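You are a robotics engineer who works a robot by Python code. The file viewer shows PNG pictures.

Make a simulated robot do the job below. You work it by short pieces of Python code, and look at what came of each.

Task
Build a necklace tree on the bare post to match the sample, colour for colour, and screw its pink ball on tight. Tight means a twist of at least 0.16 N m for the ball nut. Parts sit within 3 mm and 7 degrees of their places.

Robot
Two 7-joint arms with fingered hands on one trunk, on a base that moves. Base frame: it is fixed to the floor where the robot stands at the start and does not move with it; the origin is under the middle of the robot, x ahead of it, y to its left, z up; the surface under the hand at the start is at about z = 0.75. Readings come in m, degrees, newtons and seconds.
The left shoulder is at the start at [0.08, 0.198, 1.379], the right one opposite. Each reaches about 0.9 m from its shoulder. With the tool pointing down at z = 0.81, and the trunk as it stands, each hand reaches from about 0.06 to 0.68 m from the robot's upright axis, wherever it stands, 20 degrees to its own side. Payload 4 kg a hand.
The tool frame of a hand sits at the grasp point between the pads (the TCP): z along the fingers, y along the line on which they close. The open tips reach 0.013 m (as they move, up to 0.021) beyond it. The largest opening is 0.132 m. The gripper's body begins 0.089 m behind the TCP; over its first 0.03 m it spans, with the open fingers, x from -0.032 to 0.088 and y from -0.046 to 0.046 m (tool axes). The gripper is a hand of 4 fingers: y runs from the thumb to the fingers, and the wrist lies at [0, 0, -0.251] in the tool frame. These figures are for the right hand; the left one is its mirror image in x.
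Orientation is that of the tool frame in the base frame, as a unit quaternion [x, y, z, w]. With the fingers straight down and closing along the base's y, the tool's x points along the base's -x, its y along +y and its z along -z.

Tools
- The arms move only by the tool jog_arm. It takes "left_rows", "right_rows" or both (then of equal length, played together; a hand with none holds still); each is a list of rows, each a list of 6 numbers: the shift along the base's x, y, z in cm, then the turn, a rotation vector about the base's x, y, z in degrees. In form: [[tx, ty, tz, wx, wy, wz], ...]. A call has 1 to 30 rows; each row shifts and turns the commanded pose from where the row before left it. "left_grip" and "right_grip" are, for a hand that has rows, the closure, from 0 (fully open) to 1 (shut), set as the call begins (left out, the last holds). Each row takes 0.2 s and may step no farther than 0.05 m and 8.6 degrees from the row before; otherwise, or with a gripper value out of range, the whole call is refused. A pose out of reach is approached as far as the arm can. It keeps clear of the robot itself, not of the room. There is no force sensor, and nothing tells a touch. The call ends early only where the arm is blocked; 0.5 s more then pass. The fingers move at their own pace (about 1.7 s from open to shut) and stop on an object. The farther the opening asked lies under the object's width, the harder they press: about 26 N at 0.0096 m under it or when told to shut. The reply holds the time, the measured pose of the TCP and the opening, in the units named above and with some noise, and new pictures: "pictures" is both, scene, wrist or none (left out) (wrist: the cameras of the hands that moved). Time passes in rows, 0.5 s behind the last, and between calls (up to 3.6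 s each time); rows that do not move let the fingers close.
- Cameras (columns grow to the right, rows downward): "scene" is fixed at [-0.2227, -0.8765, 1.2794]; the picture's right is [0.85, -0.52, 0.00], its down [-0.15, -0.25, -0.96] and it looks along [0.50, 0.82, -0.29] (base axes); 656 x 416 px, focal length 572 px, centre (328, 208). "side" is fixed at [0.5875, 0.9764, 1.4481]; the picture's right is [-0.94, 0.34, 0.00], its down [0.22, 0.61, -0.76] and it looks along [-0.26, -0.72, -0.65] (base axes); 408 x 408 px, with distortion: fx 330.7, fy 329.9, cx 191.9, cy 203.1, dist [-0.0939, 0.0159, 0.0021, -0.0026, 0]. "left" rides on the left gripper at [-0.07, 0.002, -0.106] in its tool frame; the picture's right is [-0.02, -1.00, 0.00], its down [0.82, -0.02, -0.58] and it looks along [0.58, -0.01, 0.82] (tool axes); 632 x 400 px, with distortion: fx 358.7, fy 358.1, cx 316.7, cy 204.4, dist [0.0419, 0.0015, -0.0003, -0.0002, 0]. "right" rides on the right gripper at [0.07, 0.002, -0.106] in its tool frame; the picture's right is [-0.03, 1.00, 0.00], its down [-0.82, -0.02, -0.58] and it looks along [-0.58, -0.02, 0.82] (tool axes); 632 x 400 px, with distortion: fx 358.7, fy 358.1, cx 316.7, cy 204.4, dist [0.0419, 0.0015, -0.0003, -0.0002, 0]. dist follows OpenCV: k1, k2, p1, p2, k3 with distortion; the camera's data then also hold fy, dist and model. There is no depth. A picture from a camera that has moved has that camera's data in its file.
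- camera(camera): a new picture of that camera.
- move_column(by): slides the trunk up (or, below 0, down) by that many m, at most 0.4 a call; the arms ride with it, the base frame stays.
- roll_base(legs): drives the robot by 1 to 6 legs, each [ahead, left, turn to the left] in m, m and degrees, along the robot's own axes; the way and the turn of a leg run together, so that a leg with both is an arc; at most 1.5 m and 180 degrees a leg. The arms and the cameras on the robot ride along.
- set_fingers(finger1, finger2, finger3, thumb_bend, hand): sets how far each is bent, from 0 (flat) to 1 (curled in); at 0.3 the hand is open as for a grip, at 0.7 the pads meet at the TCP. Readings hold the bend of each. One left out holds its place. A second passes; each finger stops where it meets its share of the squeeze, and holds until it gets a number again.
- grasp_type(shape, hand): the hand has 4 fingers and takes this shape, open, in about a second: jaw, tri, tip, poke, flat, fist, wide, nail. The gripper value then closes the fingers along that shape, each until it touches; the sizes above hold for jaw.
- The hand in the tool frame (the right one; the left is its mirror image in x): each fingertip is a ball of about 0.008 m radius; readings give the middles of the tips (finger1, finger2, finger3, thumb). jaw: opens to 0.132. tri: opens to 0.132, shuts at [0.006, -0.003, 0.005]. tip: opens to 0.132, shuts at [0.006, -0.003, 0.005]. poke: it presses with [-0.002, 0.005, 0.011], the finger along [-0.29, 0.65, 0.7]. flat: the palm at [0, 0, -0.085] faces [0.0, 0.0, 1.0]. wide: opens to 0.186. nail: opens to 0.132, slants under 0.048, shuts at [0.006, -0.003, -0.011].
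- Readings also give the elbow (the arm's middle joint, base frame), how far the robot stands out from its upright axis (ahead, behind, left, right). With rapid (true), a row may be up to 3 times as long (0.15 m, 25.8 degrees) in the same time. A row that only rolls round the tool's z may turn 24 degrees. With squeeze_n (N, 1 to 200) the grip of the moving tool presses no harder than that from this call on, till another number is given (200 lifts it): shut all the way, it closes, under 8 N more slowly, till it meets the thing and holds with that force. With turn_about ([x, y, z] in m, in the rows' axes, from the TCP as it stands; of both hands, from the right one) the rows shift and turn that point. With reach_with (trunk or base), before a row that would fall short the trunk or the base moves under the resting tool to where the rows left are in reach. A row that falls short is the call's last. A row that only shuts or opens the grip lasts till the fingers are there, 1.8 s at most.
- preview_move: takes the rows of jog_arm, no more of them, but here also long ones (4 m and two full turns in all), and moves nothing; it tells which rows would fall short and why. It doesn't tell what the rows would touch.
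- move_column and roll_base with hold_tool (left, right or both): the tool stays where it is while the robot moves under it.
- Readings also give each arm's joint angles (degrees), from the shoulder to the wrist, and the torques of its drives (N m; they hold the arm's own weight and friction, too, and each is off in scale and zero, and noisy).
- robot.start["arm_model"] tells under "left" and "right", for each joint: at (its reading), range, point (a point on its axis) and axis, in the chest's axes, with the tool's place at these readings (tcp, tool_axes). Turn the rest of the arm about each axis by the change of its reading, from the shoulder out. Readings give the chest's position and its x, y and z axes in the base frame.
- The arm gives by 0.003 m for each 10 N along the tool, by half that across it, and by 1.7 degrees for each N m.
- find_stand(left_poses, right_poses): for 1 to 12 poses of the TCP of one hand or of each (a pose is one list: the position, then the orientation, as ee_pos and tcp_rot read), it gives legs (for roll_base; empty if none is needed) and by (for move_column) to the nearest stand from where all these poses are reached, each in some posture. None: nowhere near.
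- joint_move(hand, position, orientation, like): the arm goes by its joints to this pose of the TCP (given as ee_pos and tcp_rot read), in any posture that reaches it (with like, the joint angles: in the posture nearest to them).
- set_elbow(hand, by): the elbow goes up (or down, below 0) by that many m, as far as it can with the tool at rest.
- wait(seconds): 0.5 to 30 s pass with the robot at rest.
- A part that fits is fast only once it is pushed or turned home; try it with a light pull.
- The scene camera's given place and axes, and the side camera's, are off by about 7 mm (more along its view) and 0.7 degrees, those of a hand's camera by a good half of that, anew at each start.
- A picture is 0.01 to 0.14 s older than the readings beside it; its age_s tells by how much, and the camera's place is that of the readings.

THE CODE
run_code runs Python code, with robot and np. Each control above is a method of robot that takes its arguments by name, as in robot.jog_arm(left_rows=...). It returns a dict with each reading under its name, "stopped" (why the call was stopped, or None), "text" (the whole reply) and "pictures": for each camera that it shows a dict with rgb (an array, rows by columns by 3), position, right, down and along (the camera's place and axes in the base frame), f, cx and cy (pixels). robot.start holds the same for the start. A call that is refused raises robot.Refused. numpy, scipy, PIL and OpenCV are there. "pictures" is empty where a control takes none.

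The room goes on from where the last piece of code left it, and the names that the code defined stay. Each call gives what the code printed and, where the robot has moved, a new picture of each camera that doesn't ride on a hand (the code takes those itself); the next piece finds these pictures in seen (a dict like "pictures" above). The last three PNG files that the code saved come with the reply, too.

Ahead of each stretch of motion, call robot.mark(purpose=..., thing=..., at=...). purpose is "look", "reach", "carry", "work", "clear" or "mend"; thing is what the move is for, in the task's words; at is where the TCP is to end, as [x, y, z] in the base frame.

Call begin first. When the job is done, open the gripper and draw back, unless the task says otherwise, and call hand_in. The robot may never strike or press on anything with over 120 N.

Request:
begin()

```text
The code runs in /workdir/runs/start0.
time_s: 0.0
left_ee_pos: [0.3213, 0.4208, 0.9658]
left_tcp_rot: [0.0, 1.0, 0.001, 0.0]
left_gripper_width: 0.1319
left_shape: jaw
left_bend: [0.3, 0.3, 0.3, 0.3]
left_fingertips: [[-0.0173, 0.074, 0.0051], [0.0176, 0.0738, 0.0046], [0.0177, -0.0737, 0.005], [-0.0186, -0.0736, 0.0048]]
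left_joint angles: [42.9, -37.9, 76.3, 73.5, 58.6, -146.1, 105.7]
left_joint torques: [0.29, 5.1, 9.38, 5.62, 0.01, -0.03, 0.03]
left_elbow: [0.1015, 0.218, 1.1357]
right_ee_pos: [0.388, 0.0111, 0.9658]
right_tcp_rot: [0.0, 1.0, 0.0, 0.0]
right_gripper_width: 0.1318
right_shape: jaw
right_bend: [0.3, 0.3, 0.3, 0.3]
right_fingertips: [[0.0182, 0.0747, 0.0051], [-0.0179, 0.0735, 0.0046], [-0.0181, -0.0748, 0.0052], [0.018, -0.0739, 0.0049]]
right_joint angles: [-34.0, -15.9, 53.2, 80.7, 105.8, 163.9, 49.8]
right_joint torques: [-0.49, 8.43, 10.7, 5.81, -0.01, -0.07, -0.06]
right_elbow: [0.1519, -0.1498, 1.1086]
trunk travel left (down, up): [-0.788, 0.052]
robot x, y, heading: [-0.0047, -0.0005, 0.0]
stands out: [0.449, 0.275, 0.504, 0.303]
chest position: [0.0017, 0.0023, 1.379]
chest axes: [[1.0, 0.0, -0.0012], [0.0, 1.0, -0.0008], [0.0012, 0.0008, 1.0]]
at 0 s; pictures: scene, side
```

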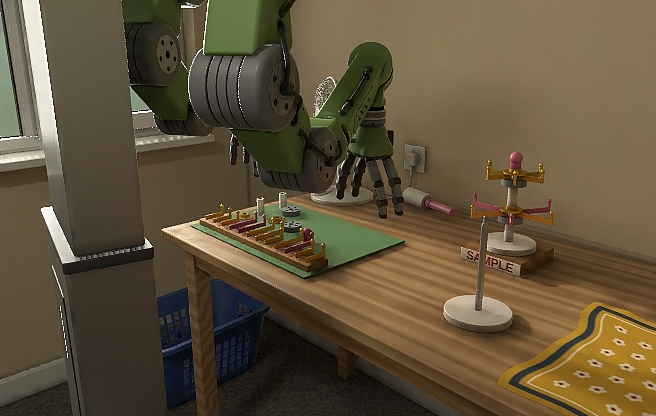

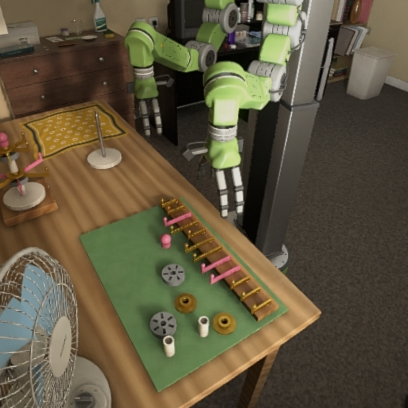

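```python
from PIL import Image
import cv2, json
print(robot.start.keys())
P={}
for c in ['scene','side','left','right']:
    r=robot.camera(camera=c)
    P[c]=r['pictures'][c]
    print(c,{k:v for k,v in P[c].items() if k!='rgb'})
def up(img,box,s,name):
    x0,y0,x1,y1=box
    Image.fromarray(cv2.resize(img[y0:y1,x0:x1],None,fx=s,fy=s,interpolation=cv2.INTER_CUBIC)).save(name)
up(P['scene']['rgb'],(430,135,580,345),5,'a.png')
up(P['left']['rgb'],(0,0,632,400),2,'b.png')
up(P['right']['rgb'],(0,0,632,400),2,'c.png')
print(robot.start['arm_model'])
```

```text
dict_keys(['stopped', 'text', 'time_s', 'left_ee_pos', 'left_tcp_rot', 'left_gripper_width', 'left_shape', 'left_bend', 'left_fingertips', 'left_joint angles', 'left_joint torques', 'left_elbow', 'right_ee_pos', 'right_tcp_rot', 'right_gripper_width', 'right_shape', 'right_bend', 'right_fingertips', 'right_joint angles', 'right_joint torques', 'right_elbow', 'trunk travel left (down, up)', 'robot x, y, heading', 'stands out', 'chest position', 'chest axes', 'pictures', 'arm_model'])
scene {'position': array([-0.2227, -0.8765,  1.2794]), 'right': array([ 0.8539, -0.5205,  0.    ]), 'down': array([-0.1524, -0.25  , -0.9562]), 'along': array([ 0.4977,  0.8164, -0.2928]), 'f': 571.5, 'cx': 328.0, 'cy': 208.0, 'age_s': 0.03}
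side {'position': array([0.5875, 0.9764, 1.4481]), 'right': array([-0.9398,  0.3418,  0.    ]), 'down': array([ 0.2211,  0.6079, -0.7626]), 'along': array([-0.2607, -0.7167, -0.6469]), 'f': 330.7, 'cx': 191.9, 'cy': 203.1, 'fy': 329.9, 'dist': array([-0.0939,  0.0159,  0.0021, -0.0026,  0.    ]), 'model': 'radial', 'age_s': 0.049}
left {'position': array([0.3901, 0.4225, 1.0714]), 'right': array([ 0.0232, -0.9997,  0.001 ]), 'down': array([-0.8149, -0.0184,  0.5794]), 'along': array([-0.5792, -0.0143, -0.8151]), 'f': 358.7, 'cx': 316.7, 'cy': 204.4, 'fy': 358.1, 'dist': array([ 0.0419,  0.0015, -0.0003, -0.0002,  0.    ]), 'model': 'radial', 'age_s': 0.039}
right {'position': array([0.3189, 0.0119, 1.0714]), 'right': array([ 0.0253,  0.9997, -0.0026]), 'down': array([ 0.8168, -0.0191,  0.5767]), 'along': array([ 0.5764, -0.0167, -0.817 ]), 'f': 358.7, 'cx': 316.7, 'cy': 204.4, 'fy': 358.1, 'dist': array([ 0.0419,  0.0015, -0.0003, -0.0002,  0.    ]), 'model': 'radial', 'age_s': 0.023}
{'left': {'at': [42.94, -37.87, 76.32, 73.46, 58.63, -146.11, 105.68], 'range': [[-107.0, 107.0], [-66.0, 124.0], [-26.0, 95.0], [2.0, 147.0], [-164.0, 164.0], [-164.0, 164.0], [-172.0, 172.0]], 'point': [[0.0782, 0.1963, 0.1004], [0.0783, 0.1964, 0.0004], [0.003, 0.1262, -0.1323], [0.1002, 0.2167, -0.2412], [0.1764, 0.2876, -0.2381], [0.3172, 0.4186, -0.1604], [0.3173, 0.4188, -0.2304]], 'axis': [[-0.0012, -0.0008, 1.0], [0.6812, -0.7321, 0.0002], [0.6812, -0.7321, 0.0002], [0.6812, -0.7321, 0.0002], [-0.6787, -0.6317, -0.3745], [-0.2352, -0.8344, 0.4984], [-0.0016, -0.0017, 1.0]], 'slides': [False, False, False, False, False, False, False], 'tcp': [0.3176, 0.4191, -0.4117], 'tool_axes': [[-1.0, 0.0004, -0.0016], [0.0004, 1.0, 0.0017], [0.0016, 0.0017, -1.0]]}, 'right': {'at': [-34.02, -15.9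, 53.24, 80.74, 105.81, 163.88, 49.83], 'range': [[-107.0, 107.0], [-66.0, 124.0], [-26.0, 95.0], [2.0, 147.0], [-164.0, 164.0], [-164.0, 164.0], [-172.0, 172.0]], 'point': [[0.0782, -0.1988, 0.1001], [0.0783, -0.1987, 0.0001], [0.0404, -0.2243, -0.1615], [0.1487, -0.1512, -0.273], [0.2341, -0.0935, -0.2587], [0.3858, 0.0088, -0.1607], [0.3859, 0.0089, -0.2307]], 'axis': [[0.0012, 0.0008, -1.0], [0.5594, -0.8289, 0.0], [0.5594, -0.8289, 0.0], [0.5594, -0.8289, 0.0], [0.7307, 0.4932, 0.472], [0.5595, 0.6622, -0.4984], [0.0017, 0.0012, -1.0]], 'slides': [False, False, False, False, False, False, False], 'tcp': [0.3862, 0.0091, -0.4121], 'tool_axes': [[-1.0, 0.0, -0.0017], [0.0, 1.0, 0.0012], [0.0017, 0.0012, -1.0]]}}
at 0 s; pictures: a.png, b.png, c.png
```

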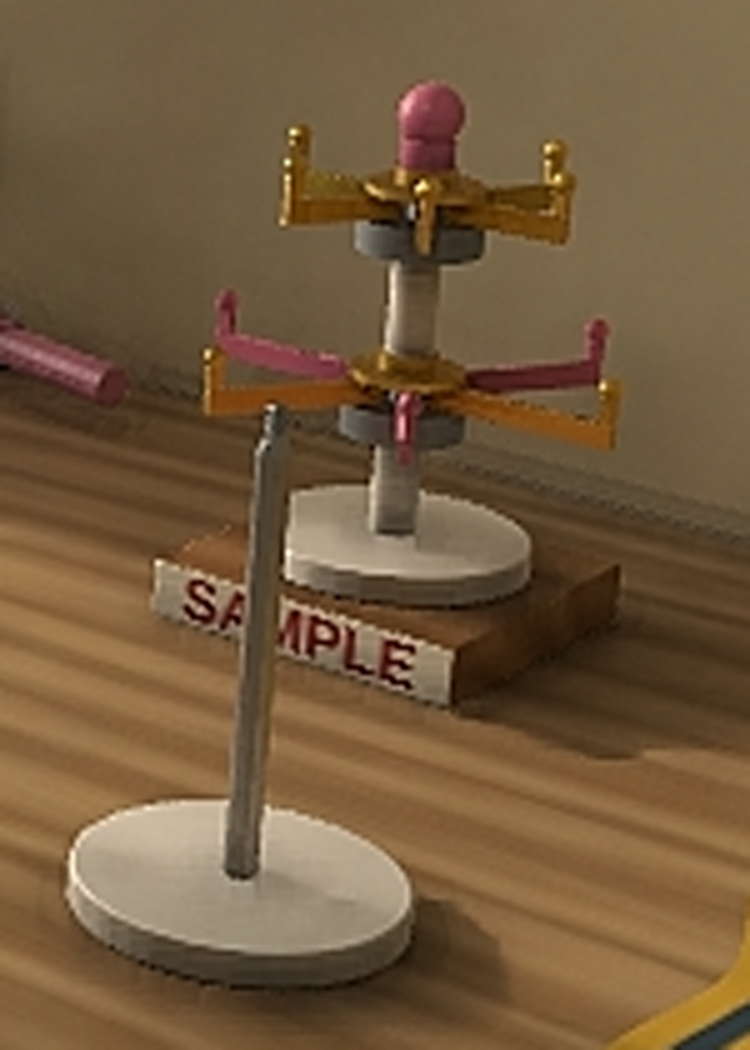

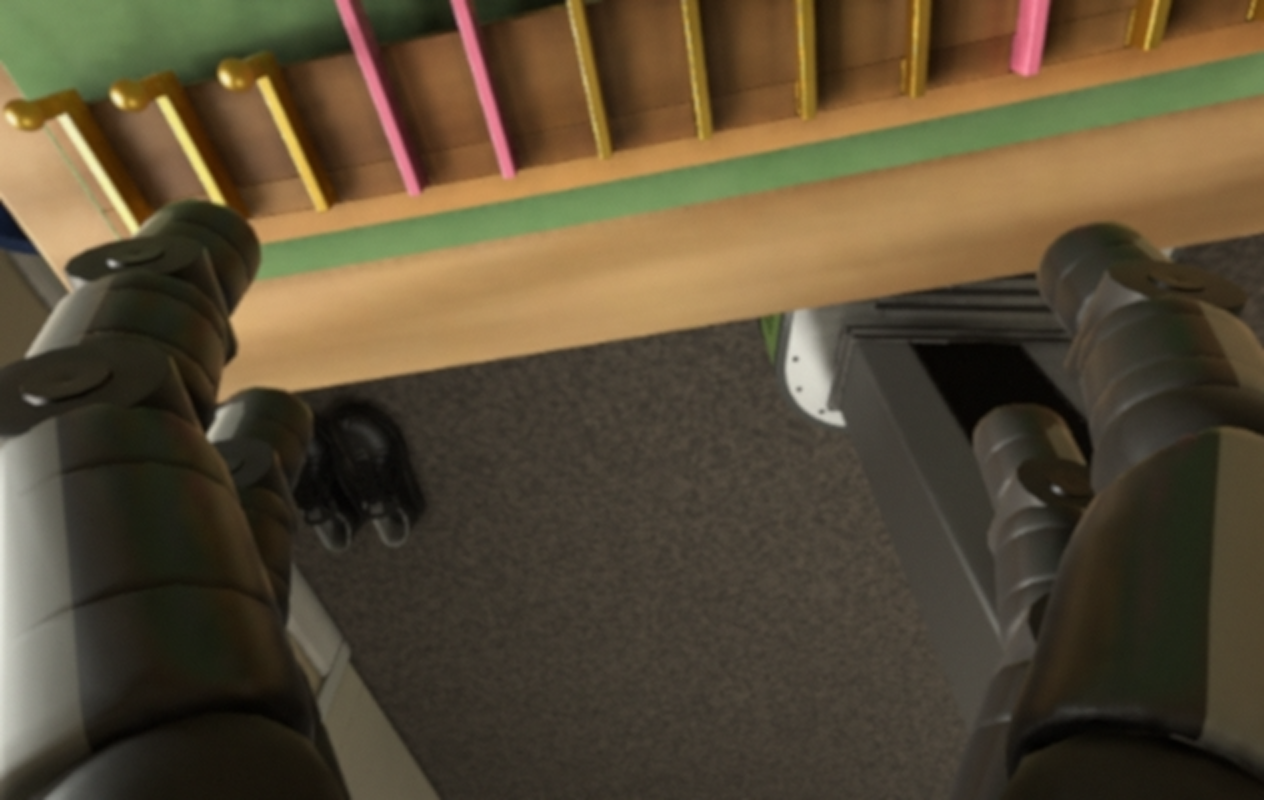

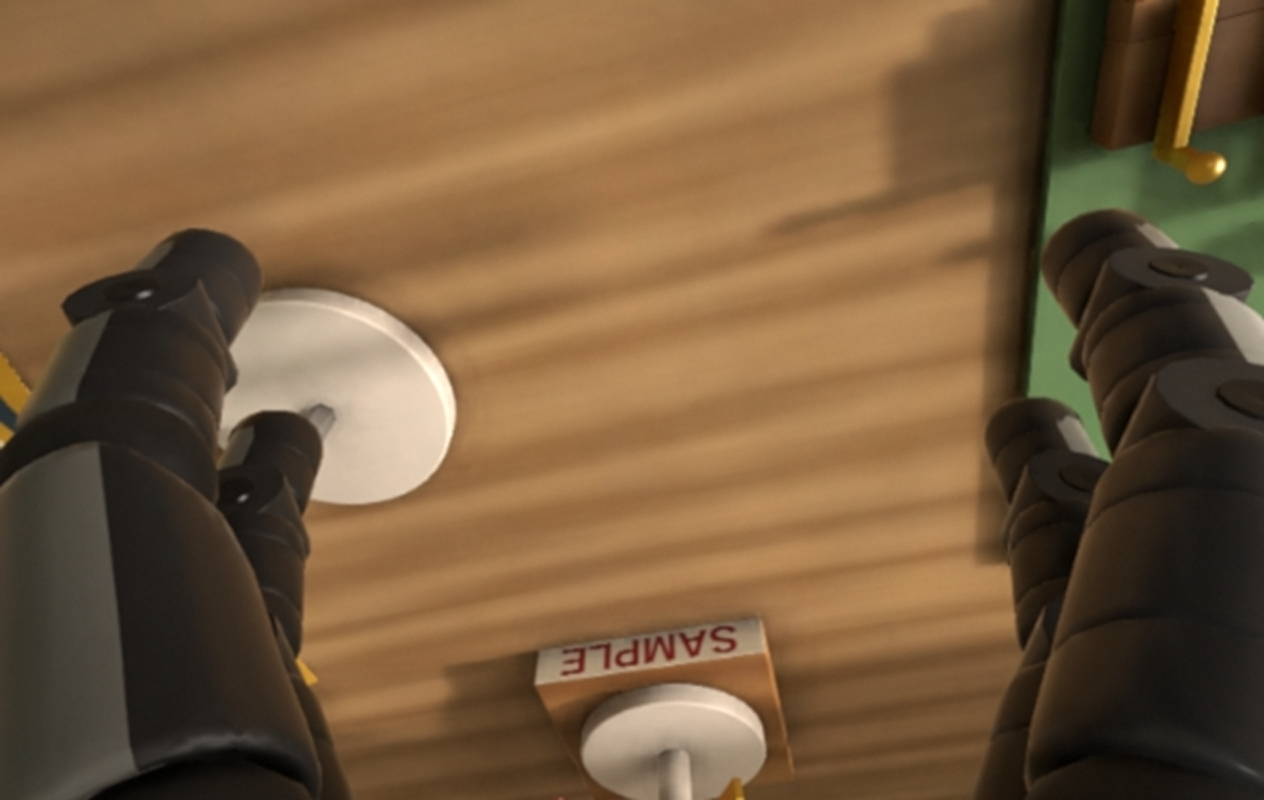

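```python
def avg(c,n=6):
    ims=[robot.camera(camera=c)['pictures'][c] for i in range(n)]
    p=dict(ims[-1]); p['rgb']=np.clip(np.mean([i['rgb'].astype(float) for i in ims],0)+.5,0,255).astype(np.uint8)
    return p
S0=avg('scene',10); D0=avg('side',10)
up(S0['rgb'],(180,180,350,290),8,'a.png')
up(D0['rgb'],(130,185,300,375),6,'b.png')
up(D0['rgb'],(0,100,130,230),8,'c.png')
```

```text
at 0 s; pictures: a.png, b.png, c.png
```

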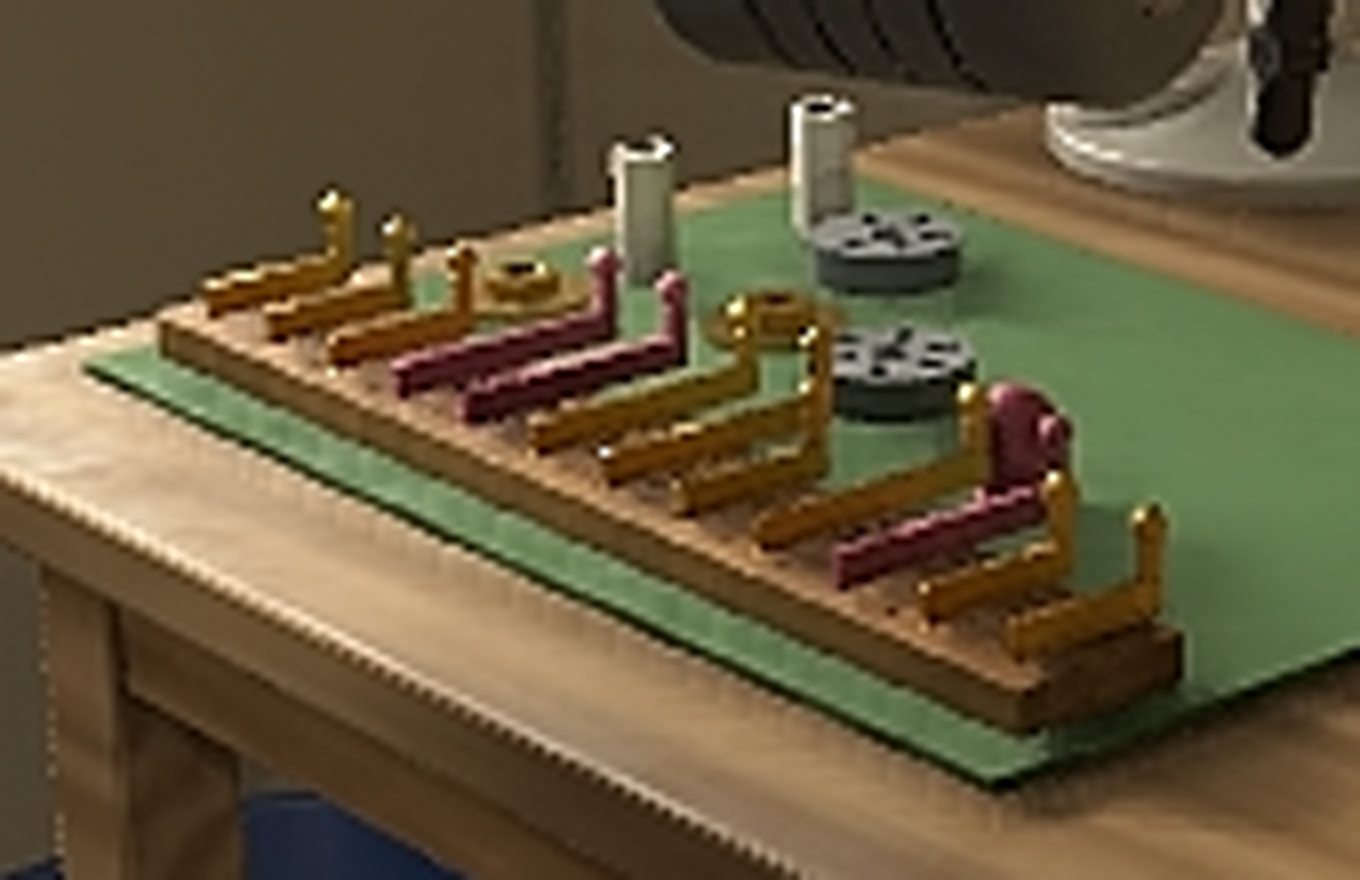

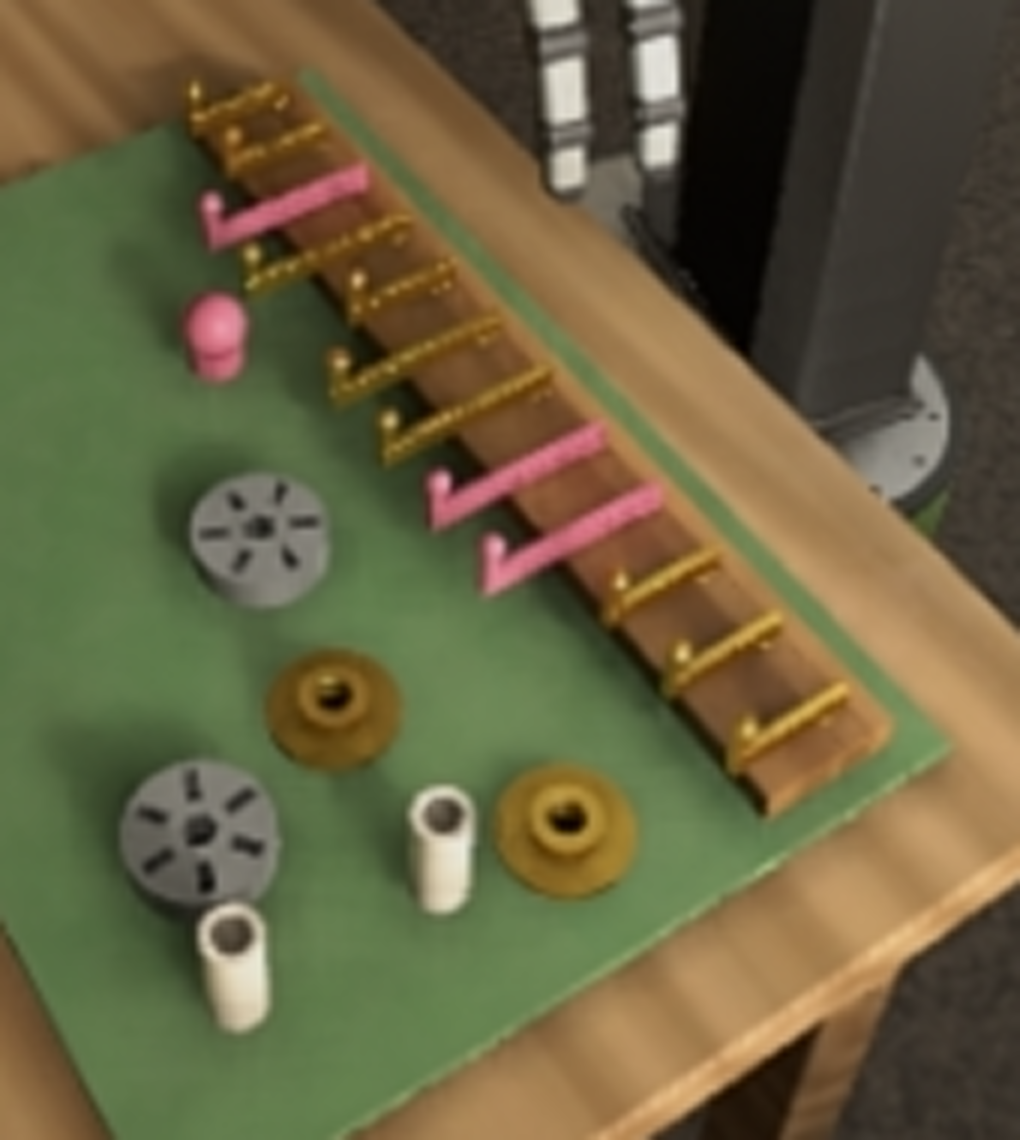

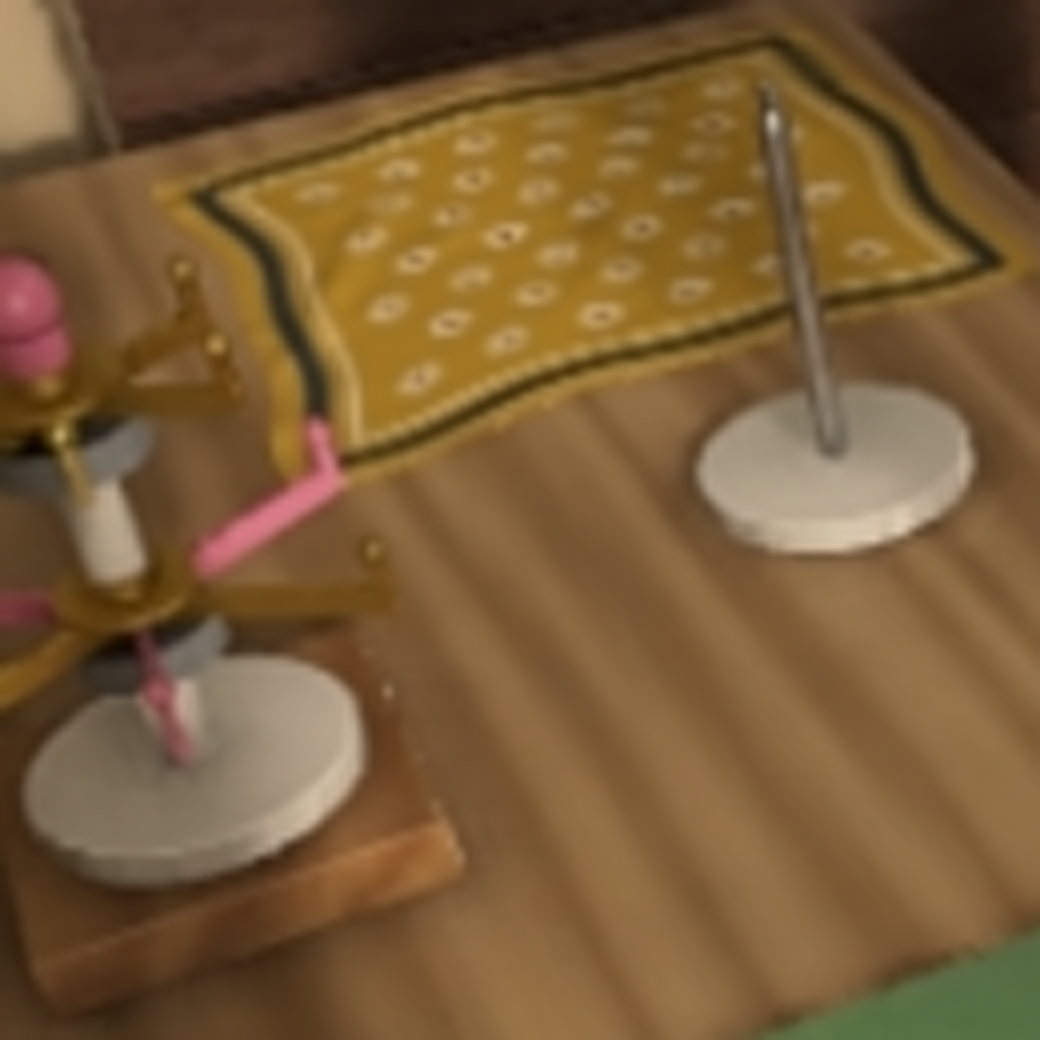

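```python
from scipy.spatial.transform import Rotation as Rot
from scipy.optimize import least_squares
def Kd(p):
    K=np.array([[p['f'],0,p['cx']],[0,p.get('fy',p['f']),p['cy']],[0,0,1.]])
    return K,np.array(p.get('dist',np.zeros(5)),float)
def Rc(p): return np.array([p['right'],p['down'],p['along']])
def ray(p,u,v):
    K,d=Kd(p)
    n=cv2.undistortPoints(np.array([[[u,v]]],float),K,d)[0,0]
    r=Rc(p).T@np.array([n[0],n[1],1.]); return r/np.linalg.norm(r)
def proj(p,X):
    K,d=Kd(p); X=np.atleast_2d(np.array(X,float))
    Xc=(X-p['position'])@Rc(p).T
    return cv2.projectPoints(Xc,np.zeros(3),np.zeros(3),K,d)[0][:,0]
def onz(p,u,v,z):
    r=ray(p,u,v); return p['position']+r*(z-p['position'][2])/r[2]
def tri(obs):
    A=np.zeros((3,3));b=np.zeros(3)
    for p,u,v in obs:
        r=ray(p,u,v);M=np.eye(3)-np.outer(r,r);A+=M;b+=M@p['position']
    X=np.linalg.solve(A,b)
    return X,[np.round(proj(p,X)[0]-[u,v],1) for p,u,v in obs]
def crop(p,box,s,name,pts=None,grid=True,gain=1.0,lines=None):
    img=p['rgb'] if isinstance(p,dict) else p
    x0,y0,x1,y1=box
    x0=max(x0,0);y0=max(y0,0);x1=min(x1,img.shape[1]);y1=min(y1,img.shape[0])
    im=cv2.resize(img[y0:y1,x0:x1],None,fx=s,fy=s,interpolation=cv2.INTER_CUBIC)
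    if gain!=1: im=(255*np.clip(im/255.,0,1)**(1/gain)).astype(np.uint8)
    im=np.ascontiguousarray(im)
    f=lambda u,v:(int(round((u-x0+.5)*s-.5)),int(round((v-y0+.5)*s-.5)))
    if grid:
        st=10 if s>=4 else (20 if s>2 else 50)
        for x in range((x0+st-1)//st*st,x1,st):
            a=f(x,y0); cv2.line(im,(a[0],0),(a[0],8),(0,255,255),1); cv2.putText(im,str(x),(a[0]-12,20),0,0.38,(0,255,255),1)
        for y in range((y0+st-1)//st*st,y1,st):
            a=f(x0,y); cv2.line(im,(0,a[1]),(8,a[1]),(0,255,255),1); cv2.putText(im,str(y),(10,a[1]+4),0,0.38,(0,255,255),1)
    if pts is not None:
        for u,v in pts: cv2.circle(im,f(u,v),2,(255,0,0),-1)
    if lines is not None:
        for L in lines:
            cv2.polylines(im,[np.array([f(u,v) for u,v in L],np.int32)],False,(0,255,255),1,cv2.LINE_AA)
    if name: Image.fromarray(im).save(name)
    return im
crop(S0,(460,145,565,265),9,'a.png',gain=1.3)
crop(S0,(435,210,525,340),8,'b.png',gain=1.3)
crop(S0,(240,190,325,250),14,'c.png',gain=1.3)
```

```text
at 0 s; pictures: a.png, b.png, c.png
```

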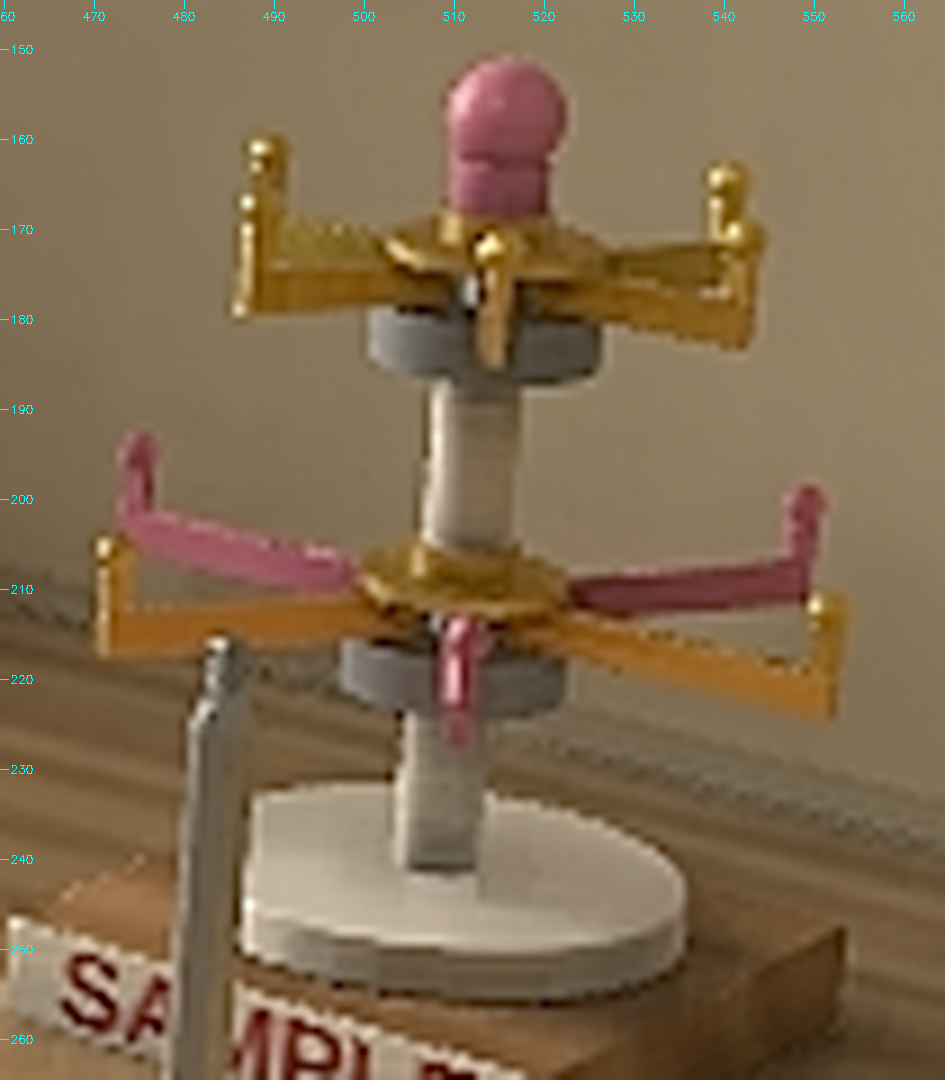

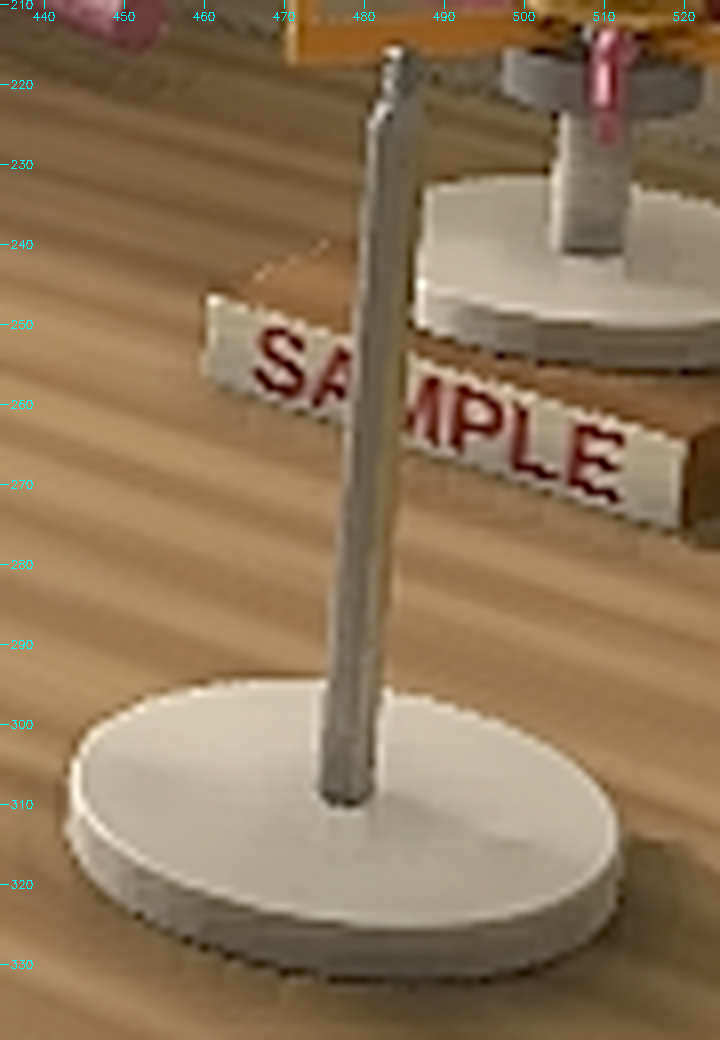

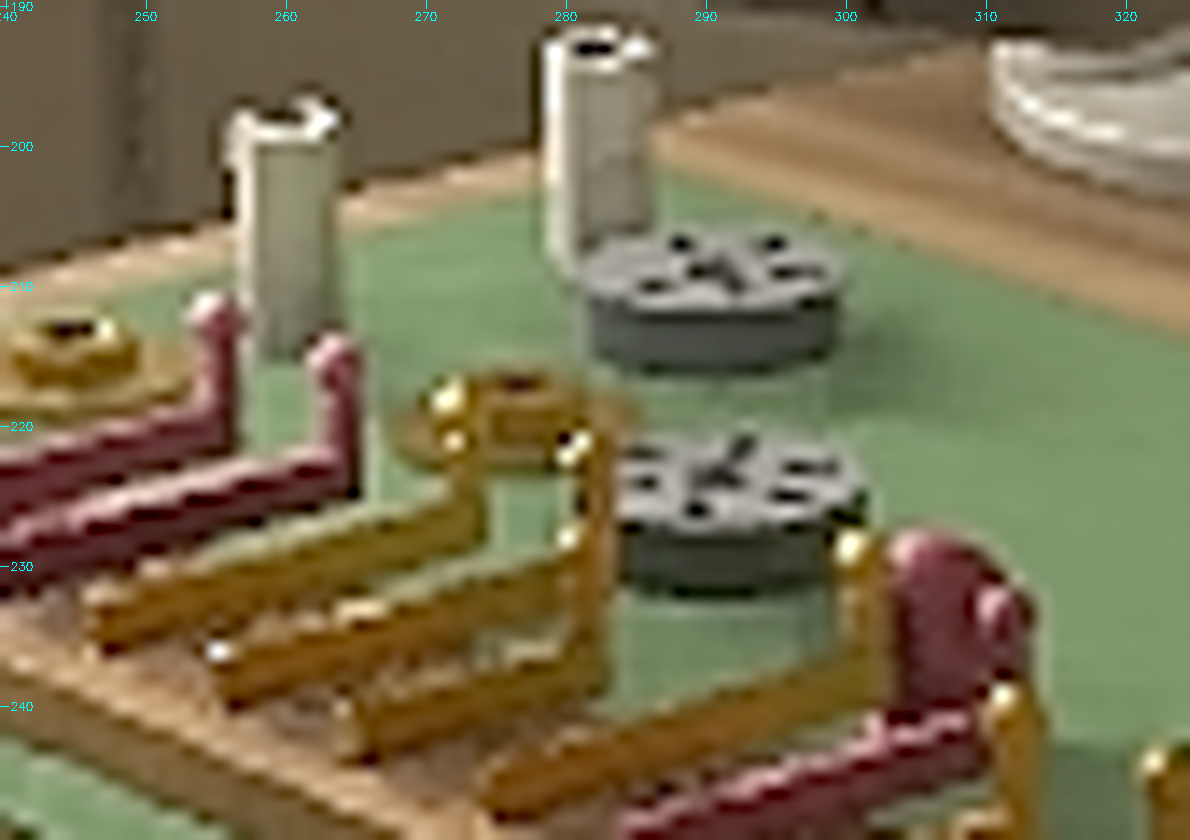

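```python
crop(D0,(140,255,245,365),9,'a.png',gain=1.2)
crop(P['right'],(100,130,240,270),7,'b.png',gain=1.2)
side=lambda x,y:(130+(x+.5)/6-.5,185+(y+.5)/6-.5)
print('post foot',tri([(S0,478,308.8),(D0,103.8,155.8),(P['right'],160,208)]))
print('post top',tri([(S0,484.2,215.5),(D0,95.3,110)]))
print('sleeveA top',tri([(S0,259.8,198),(D0,*side(442,815))]))
print('sleeveB top',tri([(S0,282.3,193),(D0,*side(232,935))]))
print('hub far',tri([(S0,290.7,209),(D0,*side(200,830))]))
print('hub near',tri([(S0,291.3,223.5),(D0,*side(260,527))]))
print('cap1',tri([(S0,244.6,213),(D0,*side(566,820))]))
print('cap2',tri([(S0,276.7,217),(D0,*side(333,695))]))
print('ball',tri([(S0,308,233.2),(D0,*side(216,325))]))
print('sample ball',tri([(S0,515.7,157.5),(D0,1.5,138)]))
print('sample foot',tri([(S0,508.5,240),(P['right'],339,402)]))
```

```text
post foot (array([ 0.54116613, -0.166215  ,  0.76383906]), [array([-4.7,  1.6]), array([-1.4,  0.3]), array([-5.7,  3.5])])
post top (array([ 0.53742716, -0.17280534,  0.95642967]), [array([-1.9,  1.8]), array([-1. , -0.9])])
sleeveA top (array([0.44793699, 0.63421917, 0.80827765]), [array([-3.4,  0.1]), array([-4.8, -0.3])])
sleeveB top (array([0.53096115, 0.6503974 , 0.80676468]), [array([-3.4,  0.5]), array([-5.2, -0.7])])
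hub far (array([0.52660433, 0.58871343, 0.77177897]), [array([-3.6,  0.6]), array([-4.8, -0.8])])
hub near (array([0.46273458, 0.46277255, 0.77328225]), [array([-3.7,  0.6]), array([-4. , -0.6])])
cap1 (array([0.39665488, 0.63295233, 0.77079736]), [array([-3.5, -0.1]), array([-4.5, -0.1])])
cap2 (array([0.46028837, 0.54923408, 0.76931194]), [array([-3.6,  0.4]), array([-4.4, -0.5])])
ball (array([0.44957894, 0.34867897, 0.78084039]), [array([-4.6,  1. ]), array([-4.3, -0.9])])
sample ball (array([0.82325686, 0.00920071, 0.99889551]), [array([-1.4,  2. ]), array([-1.4, -1.5])])
sample foot (array([0.8606501 , 0.03057087, 0.79501074]), [array([ 1.6, -3.3]), array([ 0. , -7.2])])
at 0 s; pictures: a.png, b.png
```

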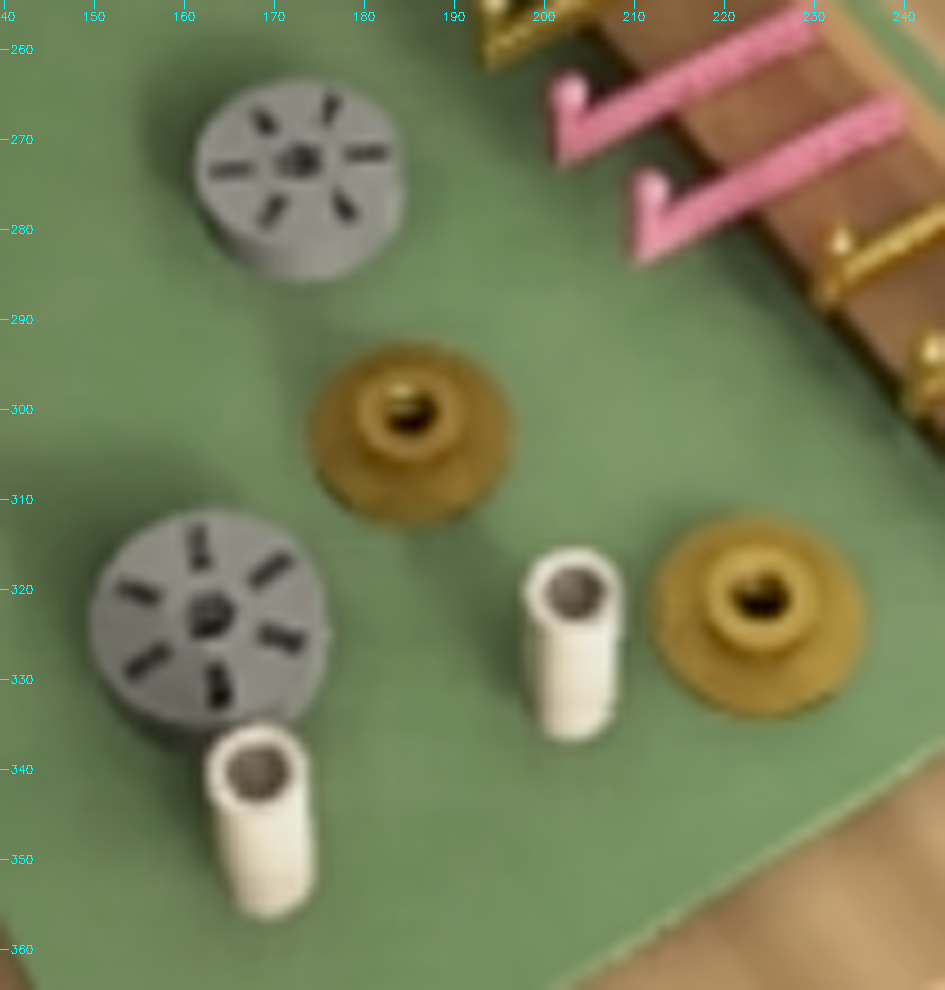

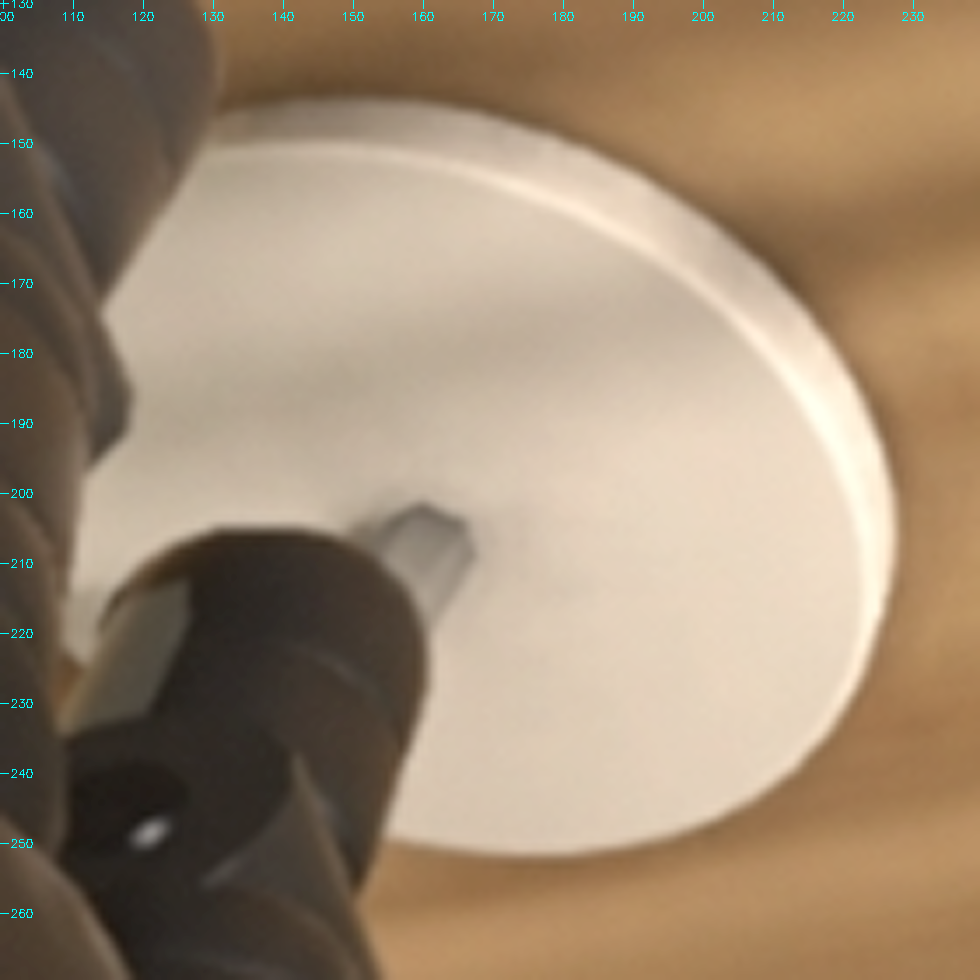

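```python
np.set_printoptions(precision=4,suppress=True,linewidth=160)
AM=robot.start['arm_model']
def fk(h,q,allpts=False):
    m=AM[h]; R=np.eye(3); t=np.zeros(3); pts=[];axs=[]
    for i in range(7):
        a=np.array(m['axis'][i]); a/=np.linalg.norm(a); p=np.array(m['point'][i])
        pts.append(R@p+t); axs.append(R@a)
        Ri=Rot.from_rotvec(a*np.radians(q[i]-m['at'][i])).as_matrix()
        t=R@(p-Ri@p)+t; R=R@Ri
    pos=R@np.array(m['tcp'])+t; Rt=R@np.array(m['tool_axes']).T
    return (pos,Rt,np.array(pts),np.array(axs)) if allpts else (pos,Rt)
def Rdown(yaw,tilt=0):
    # yaw about base z from the start orientation; tilt about the tool's y
    return Rot.from_euler('z',yaw,degrees=True).as_matrix()@np.diag([-1.,1,-1])@Rot.from_euler('y',tilt,degrees=True).as_matrix()
def ik(h,pos,R,chest,q0):
    lo,hi=np.array(AM[h]['range']).T
    def f(q):
        p,Rt=fk(h,q)
        return np.r_[(p+chest-pos)*1000,np.degrees(Rot.from_matrix(Rt@R.T).as_rotvec())*3,(q-q0)*0.002]
    s=least_squares(f,np.clip(q0,lo+1.1,hi-1.1),bounds=(lo+1,hi-1))
    return s.x,np.linalg.norm(s.fun[:6])
# table edge and column
for nm,uv in [('tablecorner',(162,229)),('edge',(470,415)),('edge2',(300,313))]:
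    print(nm,onz(S0,*uv,0.75))
print(onz(D0,320,313,.75),onz(D0,190,190,.75))
print(onz(P['left'],110,200,.75),onz(P['left'],630,117,.75))
Q=lambda R:list(Rot.from_matrix(R).as_quat())
poses=[[.531,.65,.80]+Q(Rdown(0)),[.39,.25,.785]+Q(Rdown(7))]
for k in range(6):
    a=np.radians(60*k)
    poses.append([.54+.06*np.cos(a),-.166+.06*np.sin(a),.835]+Q(Rdown(60*k)))
poses.append([.54,-.166,1.02]+Q(Rdown(0)))
print(robot.find_stand(left_poses=poses)['text'])
```

```text
tablecorner [0.1713 0.6707 0.75  ]
edge [ 0.3196 -0.3824  0.75  ]
edge2 [0.2608 0.023  0.75  ]
[0.157  0.6892 0.75  ] [0.2885 0.1354 0.75  ]
[0.1625 0.639  0.75  ] [0.266  0.1334 0.75  ]
legs: [[0.225, 0.075, 0.0], [0.0, 0.0, 15.0]]
by: -0.2
at 0 s; pictures: scene, side
```

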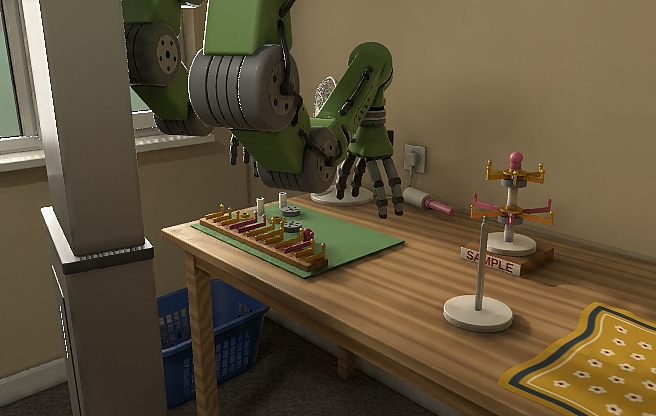

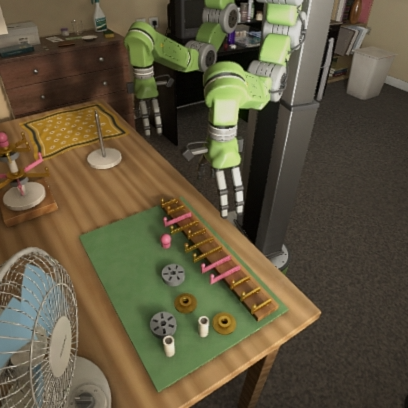

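```python
def ony(p,u,v,y):
    r=ray(p,u,v); return p['position']+r*(y-p['position'][1])/r[1]
for uv in [(135,200),(80,200),(155,252),(65,265),(42,208),(165,410)]:
    print(uv,[ony(S0,*uv,y) for y in (-0.12,-0.06,0.06)])
for uv in [(255,240),(268,258),(288,260),(280,240),(300,150)]:
    print(uv,[ony(D0,*uv,y) for y in (-0.1,0.1,0.2)])
crop(D0,(170,0,340,300),3,'a.png',gain=1.6)
qL=np.array(AM['left']['at'])
tests={'slvB':([.531,.65,.80],0),'rack':([.30,.2,.785],8),'rackL':([.28,.6,.785],8),'top':([.54,-.166,1.02],0),'far':([.59,-.21,.835],-40),'farhi':([.58,-.2,.98],-40),'near':([.48,-.166,.835],180)}
for dx,dy,dz in [(0,0,0),(0,0,-.15),(.1,0,-.1),(.1,0,-.2),(.15,0,-.1),(.15,0,-.15),(.2,0,-.1),(.15,-.05,-.1)]:
    ch=np.array([dx,dy,1.379+dz]); print(dx,dy,dz)
    for k,(p,yw) in tests.items():
        best=None
        for q7 in (-120,0,120):
          for q1 in (-40,40):
            q0=qL.copy();q0[6]=q7;q0[0]=q1
            q,e=ik('left',np.array(p),Rdown(yw),ch,q0)
            if best is None or e<best[1]-.01: best=(q,e)
        print('   ',k,np.round(best[0]),round(best[1],1))
```

```text
(135, 200) [array([-0.062 , -0.12  ,  1.0671]), array([-0.0493, -0.06  ,  1.0503]), array([-0.0238,  0.06  ,  1.0166])]
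(80, 200) [array([-0.1292, -0.12  ,  1.0773]), array([-0.1218, -0.06  ,  1.0612]), array([-0.1069,  0.06  ,  1.0292])]
(155, 252) [array([-0.0424, -0.12  ,  0.9891]), array([-0.0282, -0.06  ,  0.966 ]), array([0.0004, 0.06  , 0.92  ])]
(65, 265) [array([-0.157 , -0.12  ,  0.9946]), array([-0.1518, -0.06  ,  0.972 ]), array([-0.1414,  0.06  ,  0.9268])]
(42, 208) [array([-0.1733, -0.12  ,  1.0737]), array([-0.1693, -0.06  ,  1.0574]), array([-0.1615,  0.06  ,  1.0248])]
(165, 410) [array([-0.0498, -0.12  ,  0.735 ]), array([-0.0361, -0.06  ,  0.6918]), array([-0.0087,  0.06  ,  0.6054])]
(255, 240) [array([-0.1812, -0.1   ,  0.0951]), array([-0.0384,  0.1   ,  0.3465]), array([0.033 , 0.2   , 0.4722])]
(268, 258) [array([-0.3008, -0.1   , -0.1093]), array([-0.1357,  0.1   ,  0.1801]), array([-0.0532,  0.2   ,  0.3248])]
(288, 260) [array([-0.4648, -0.1   , -0.1971]), array([-0.2693,  0.1   ,  0.1086]), array([-0.1715,  0.2   ,  0.2614])]
(280, 240) [array([-0.3579, -0.1   ,  0.0301]), array([-0.1823,  0.1   ,  0.2935]), array([-0.0944,  0.2   ,  0.4253])]
(300, 150) [array([-0.3456, -0.1   ,  0.6484]), array([-0.1722,  0.1   ,  0.797 ]), array([-0.0855,  0.2   ,  0.8713])]
0 0 0
    slvB [ 45.  61. -12.  19.  18. -65.  63.] 46.6
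    rack [  1. -54.  63.  72.  29. -97. 127.] 0.0
    rackL [ 63.   4.  38.  39.  30. -99.  65.] 0.0
    top [ -38.   40.   41.   17.   42. -122.  170.] 0.0
    far [-39.  64. -12.  19.  19. -70. 108.] 43.1
    farhi [-38.  77. -12.  19.  30. -99. 119.] 5.4
    near [-42.  31.  23.  27.  30. -98. -18.] 0.0
0 0 -0.15
    slvB [ 45.  74. -12.  19.  28. -93.  73.] 10.6
    rack [   1.  -65.   76.   92.   47. -130.  144.] 0.0
    rackL [  63.   -6.   66.   42.   45. -127.   80.] 0.0
    top [ -38.   52.   38.   28.   73. -163. -158.] 0.0
    far [-38.  77. -12.  19.  29. -97. 118.] 12.7
    farhi [ -38.   75.   10.   16.   45. -126.  133.] 0.0
    near [ -42.   22.   53.   26.   44. -126.   -4.] 0.0
0.1 0 -0.1
    slvB [  52.   39.   22.   26.   34. -106.   71.] 0.0
    rack [   2.  -65.   42.  119.   40. -118.  136.] 0.0
    rackL [  76.  -14.   62.   50.   41. -121.   64.] 0.0
    top [ -45.   20.   71.   27.   73. -163. -152.] 0.0
    far [ -45.   38.   29.   23.   36. -111.  131.] 0.0
    farhi [ -45.   34.   58.   14.   50. -134.  145.] 0.0
    near [ -50.   -1.   66.   35.   43. -123.    3.] 0.0
0.1 0 -0.2
    slvB [  52.   35.   39.   26.   44. -125.   82.] 0.0
    rack [   2.  -65.   47.  133.   66. -155.  163.] 0.0
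    rackL [  76.  -18.   82.   44.   52. -137.   74.] 0.0
    top [ -45.   32.   85.    3.   73. -163. -152.] 8.0
    far [ -45.   37.   46.   19.   45. -127.  140.] 0.0
    farhi [ -45.   46.   63.    3.   59. -146.  153.] 0.0
    near [ -50.   -0.   84.   23.   52. -137.   12.] 0.0
0.15 0 -0.1
    slvB [  56.   27.   34.   31.   36. -112.   70.] 0.0
    rack [   3.  -65.   24.  134.   37. -113.  133.] 0.0
    rackL [  83.  -16.   62.   52.   42. -122.   57.] 0.0
    top [ -49.    9.   85.   24.   73. -163. -147.] 0.0
    far [ -48.   24.   45.   26.   39. -116.  137.] 0.0
    farhi [ -48.   22.   73.   12.   52. -137.  150.] 0.0
    near [ -55.  -11.   73.   38.   44. -124.    9.] 0.0
0.15 0 -0.15
    slvB [  56.   24.   43.   31.   42. -121.   75.] 0.0
    rack [   3.  -65.   24.  143.   46. -128.  141.] 0.0
    rackL [  83.  -19.   72.   50.   47. -131.   63.] 0.0
    top [ -49.   16.   94.    7.   73. -163. -147.] 0.9
    far [ -48.   23.   53.   24.   43. -124.  142.] 0.0
    farhi [ -48.   28.   78.    4.   55. -142.  154.] 0.0
    near [ -55.  -12.   83.   32.   48. -131.   13.] 0.0
0.2 0 -0.1
    slvB [  61.   17.   42.   35.   38. -116.   68.] 0.0
    rack [   9.  -65.    5.  146.   33. -104.  122.] 0.4
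    rackL [  90.  -17.   62.   53.   42. -122.   50.] 0.0
    top [ -54.   -1.   94.   26.   73. -163. -142.] 4.4
    far [ -53.   12.   56.   29.   41. -119.  143.] 0.0
    farhi [ -53.   12.   85.   12.   53. -139.  156.] 0.0
    near [ -61.  -19.   79.   40.   44. -125.   15.] 0.0
0.15 -0.05 -0.1
    slvB [  59.   47.   14.   24.   32. -102.   63.] 0.0
    rack [  37.  -65.   30.  129.   39. -116.  100.] 0.0
    rackL [  84.   -2.   54.   45.   40. -119.   55.] 0.0
    top [ -45.   -3.   94.   28.   73. -163. -152.] 8.6
    far [ -45.   11.   57.   30.   41. -120.  136.] 0.0
    farhi [ -45.   10.   86.   13.   54. -140.  148.] 0.0
    near [ -51.  -23.   81.   43.   44. -126.    5.] 0.0
at 0 s; pictures: a.png
```

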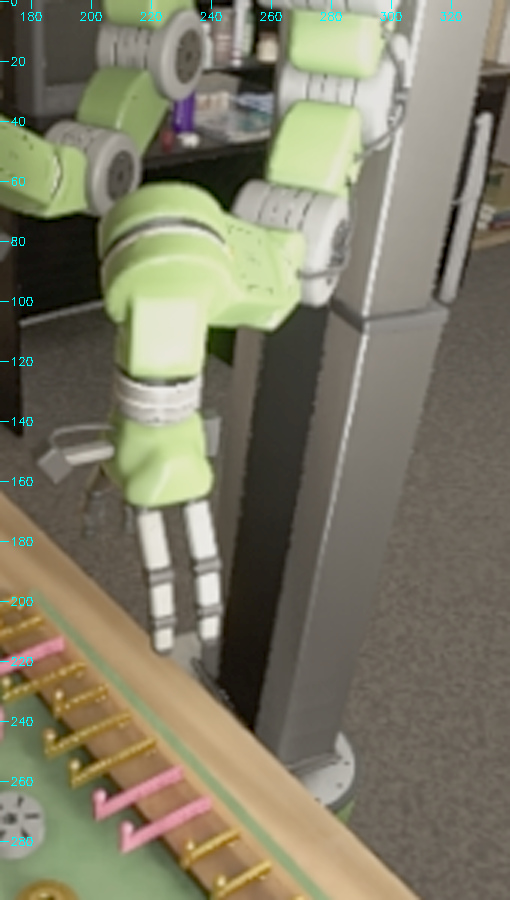

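```python
sc=lambda x,y:(180+(x+.5)/8-.5,180+(y+.5)/8-.5)
balls_s=[(335,207),(398,232),(461,258),(602,264),(670,287),(739,314),(815,341),(812,392),(972,398),(1054,430),(1057,487),(1149,519)]
balls_d=[(748,733),(682,655),(620,581),(493,546),(440,483),(389,421),(339,359),(358,283),(254,256),(211,205),(233,142),(195,92)]
B0=[]
for a,b in zip(balls_s,balls_d):
    X,e=tri([(S0,*sc(*a)),(D0,*side(*b))]); B0.append(X); print(X,e)
Lp=P['left']
for uv in [(12,57),(63,47),(117,37)]: print(onz(Lp,*uv,0.805))
for uv in [(162,104),(208,96),(254,88),(302,78),(352,68),(404,58),(458,47),(514,37),(573,24)]: print(onz(Lp,*uv,0.783))
print(onz(P['right'],603,82,.805))
print('basket',onz(S0,180,408,0),onz(S0,255,365,0))
```

```text
[0.3293 0.6413 0.8037] [array([-3.6, -0.4]), array([-4.7,  0.3])]
[0.337  0.6013 0.8031] [array([-3.8, -0.3]), array([-4.7,  0.2])]
[0.3442 0.5611 0.8026] [array([-3.8, -0.2]), array([-4.5,  0.1])]
[0.3835 0.5273 0.8023] [array([-3.5,  0.1]), array([-4. , -0.2])]
[0.3917 0.4897 0.8024] [array([-3.6,  0.2]), array([-3.9, -0.3])]
[0.3992 0.4505 0.8021] [array([-3.5,  0.3]), array([-3.6, -0.4])]
[0.4073 0.4096 0.8024] [array([-3.4,  0.5]), array([-3.4, -0.4])]
[0.3839 0.3671 0.8015] [array([-3.8,  0.5]), array([-3.5, -0.4])]
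[0.4232 0.3331 0.8016] [array([-3.8,  0.8]), array([-3.5, -0.7])]
[0.4312 0.2928 0.8014] [array([-3.5,  0.9]), array([-3.1, -0.7])]
[0.4079 0.2509 0.8002] [array([-3.8,  0.9]), array([-3.1, -0.7])]
[0.415  0.2086 0.8019] [array([-3.8,  1.1]), array([-2.9, -0.7])]
[0.3201 0.6294 0.805 ]
[0.3282 0.5931 0.805 ]
[0.336  0.5553 0.805 ]
[0.2828 0.5457 0.783 ]
[0.2906 0.5075 0.783 ]
[0.2981 0.4701 0.783 ]
[0.3068 0.4318 0.783 ]
[0.3152 0.3932 0.783 ]
[0.3231 0.3544 0.783 ]
[0.3313 0.3157 0.783 ]
[0.3383 0.2771 0.783 ]
[0.3467 0.239  0.783 ]
[0.4047 0.2134 0.805 ]
basket [0.2325 0.8847 0.    ] [0.576  0.9988 0.    ]
at 0 s; pictures: none, as the robot has not moved
```

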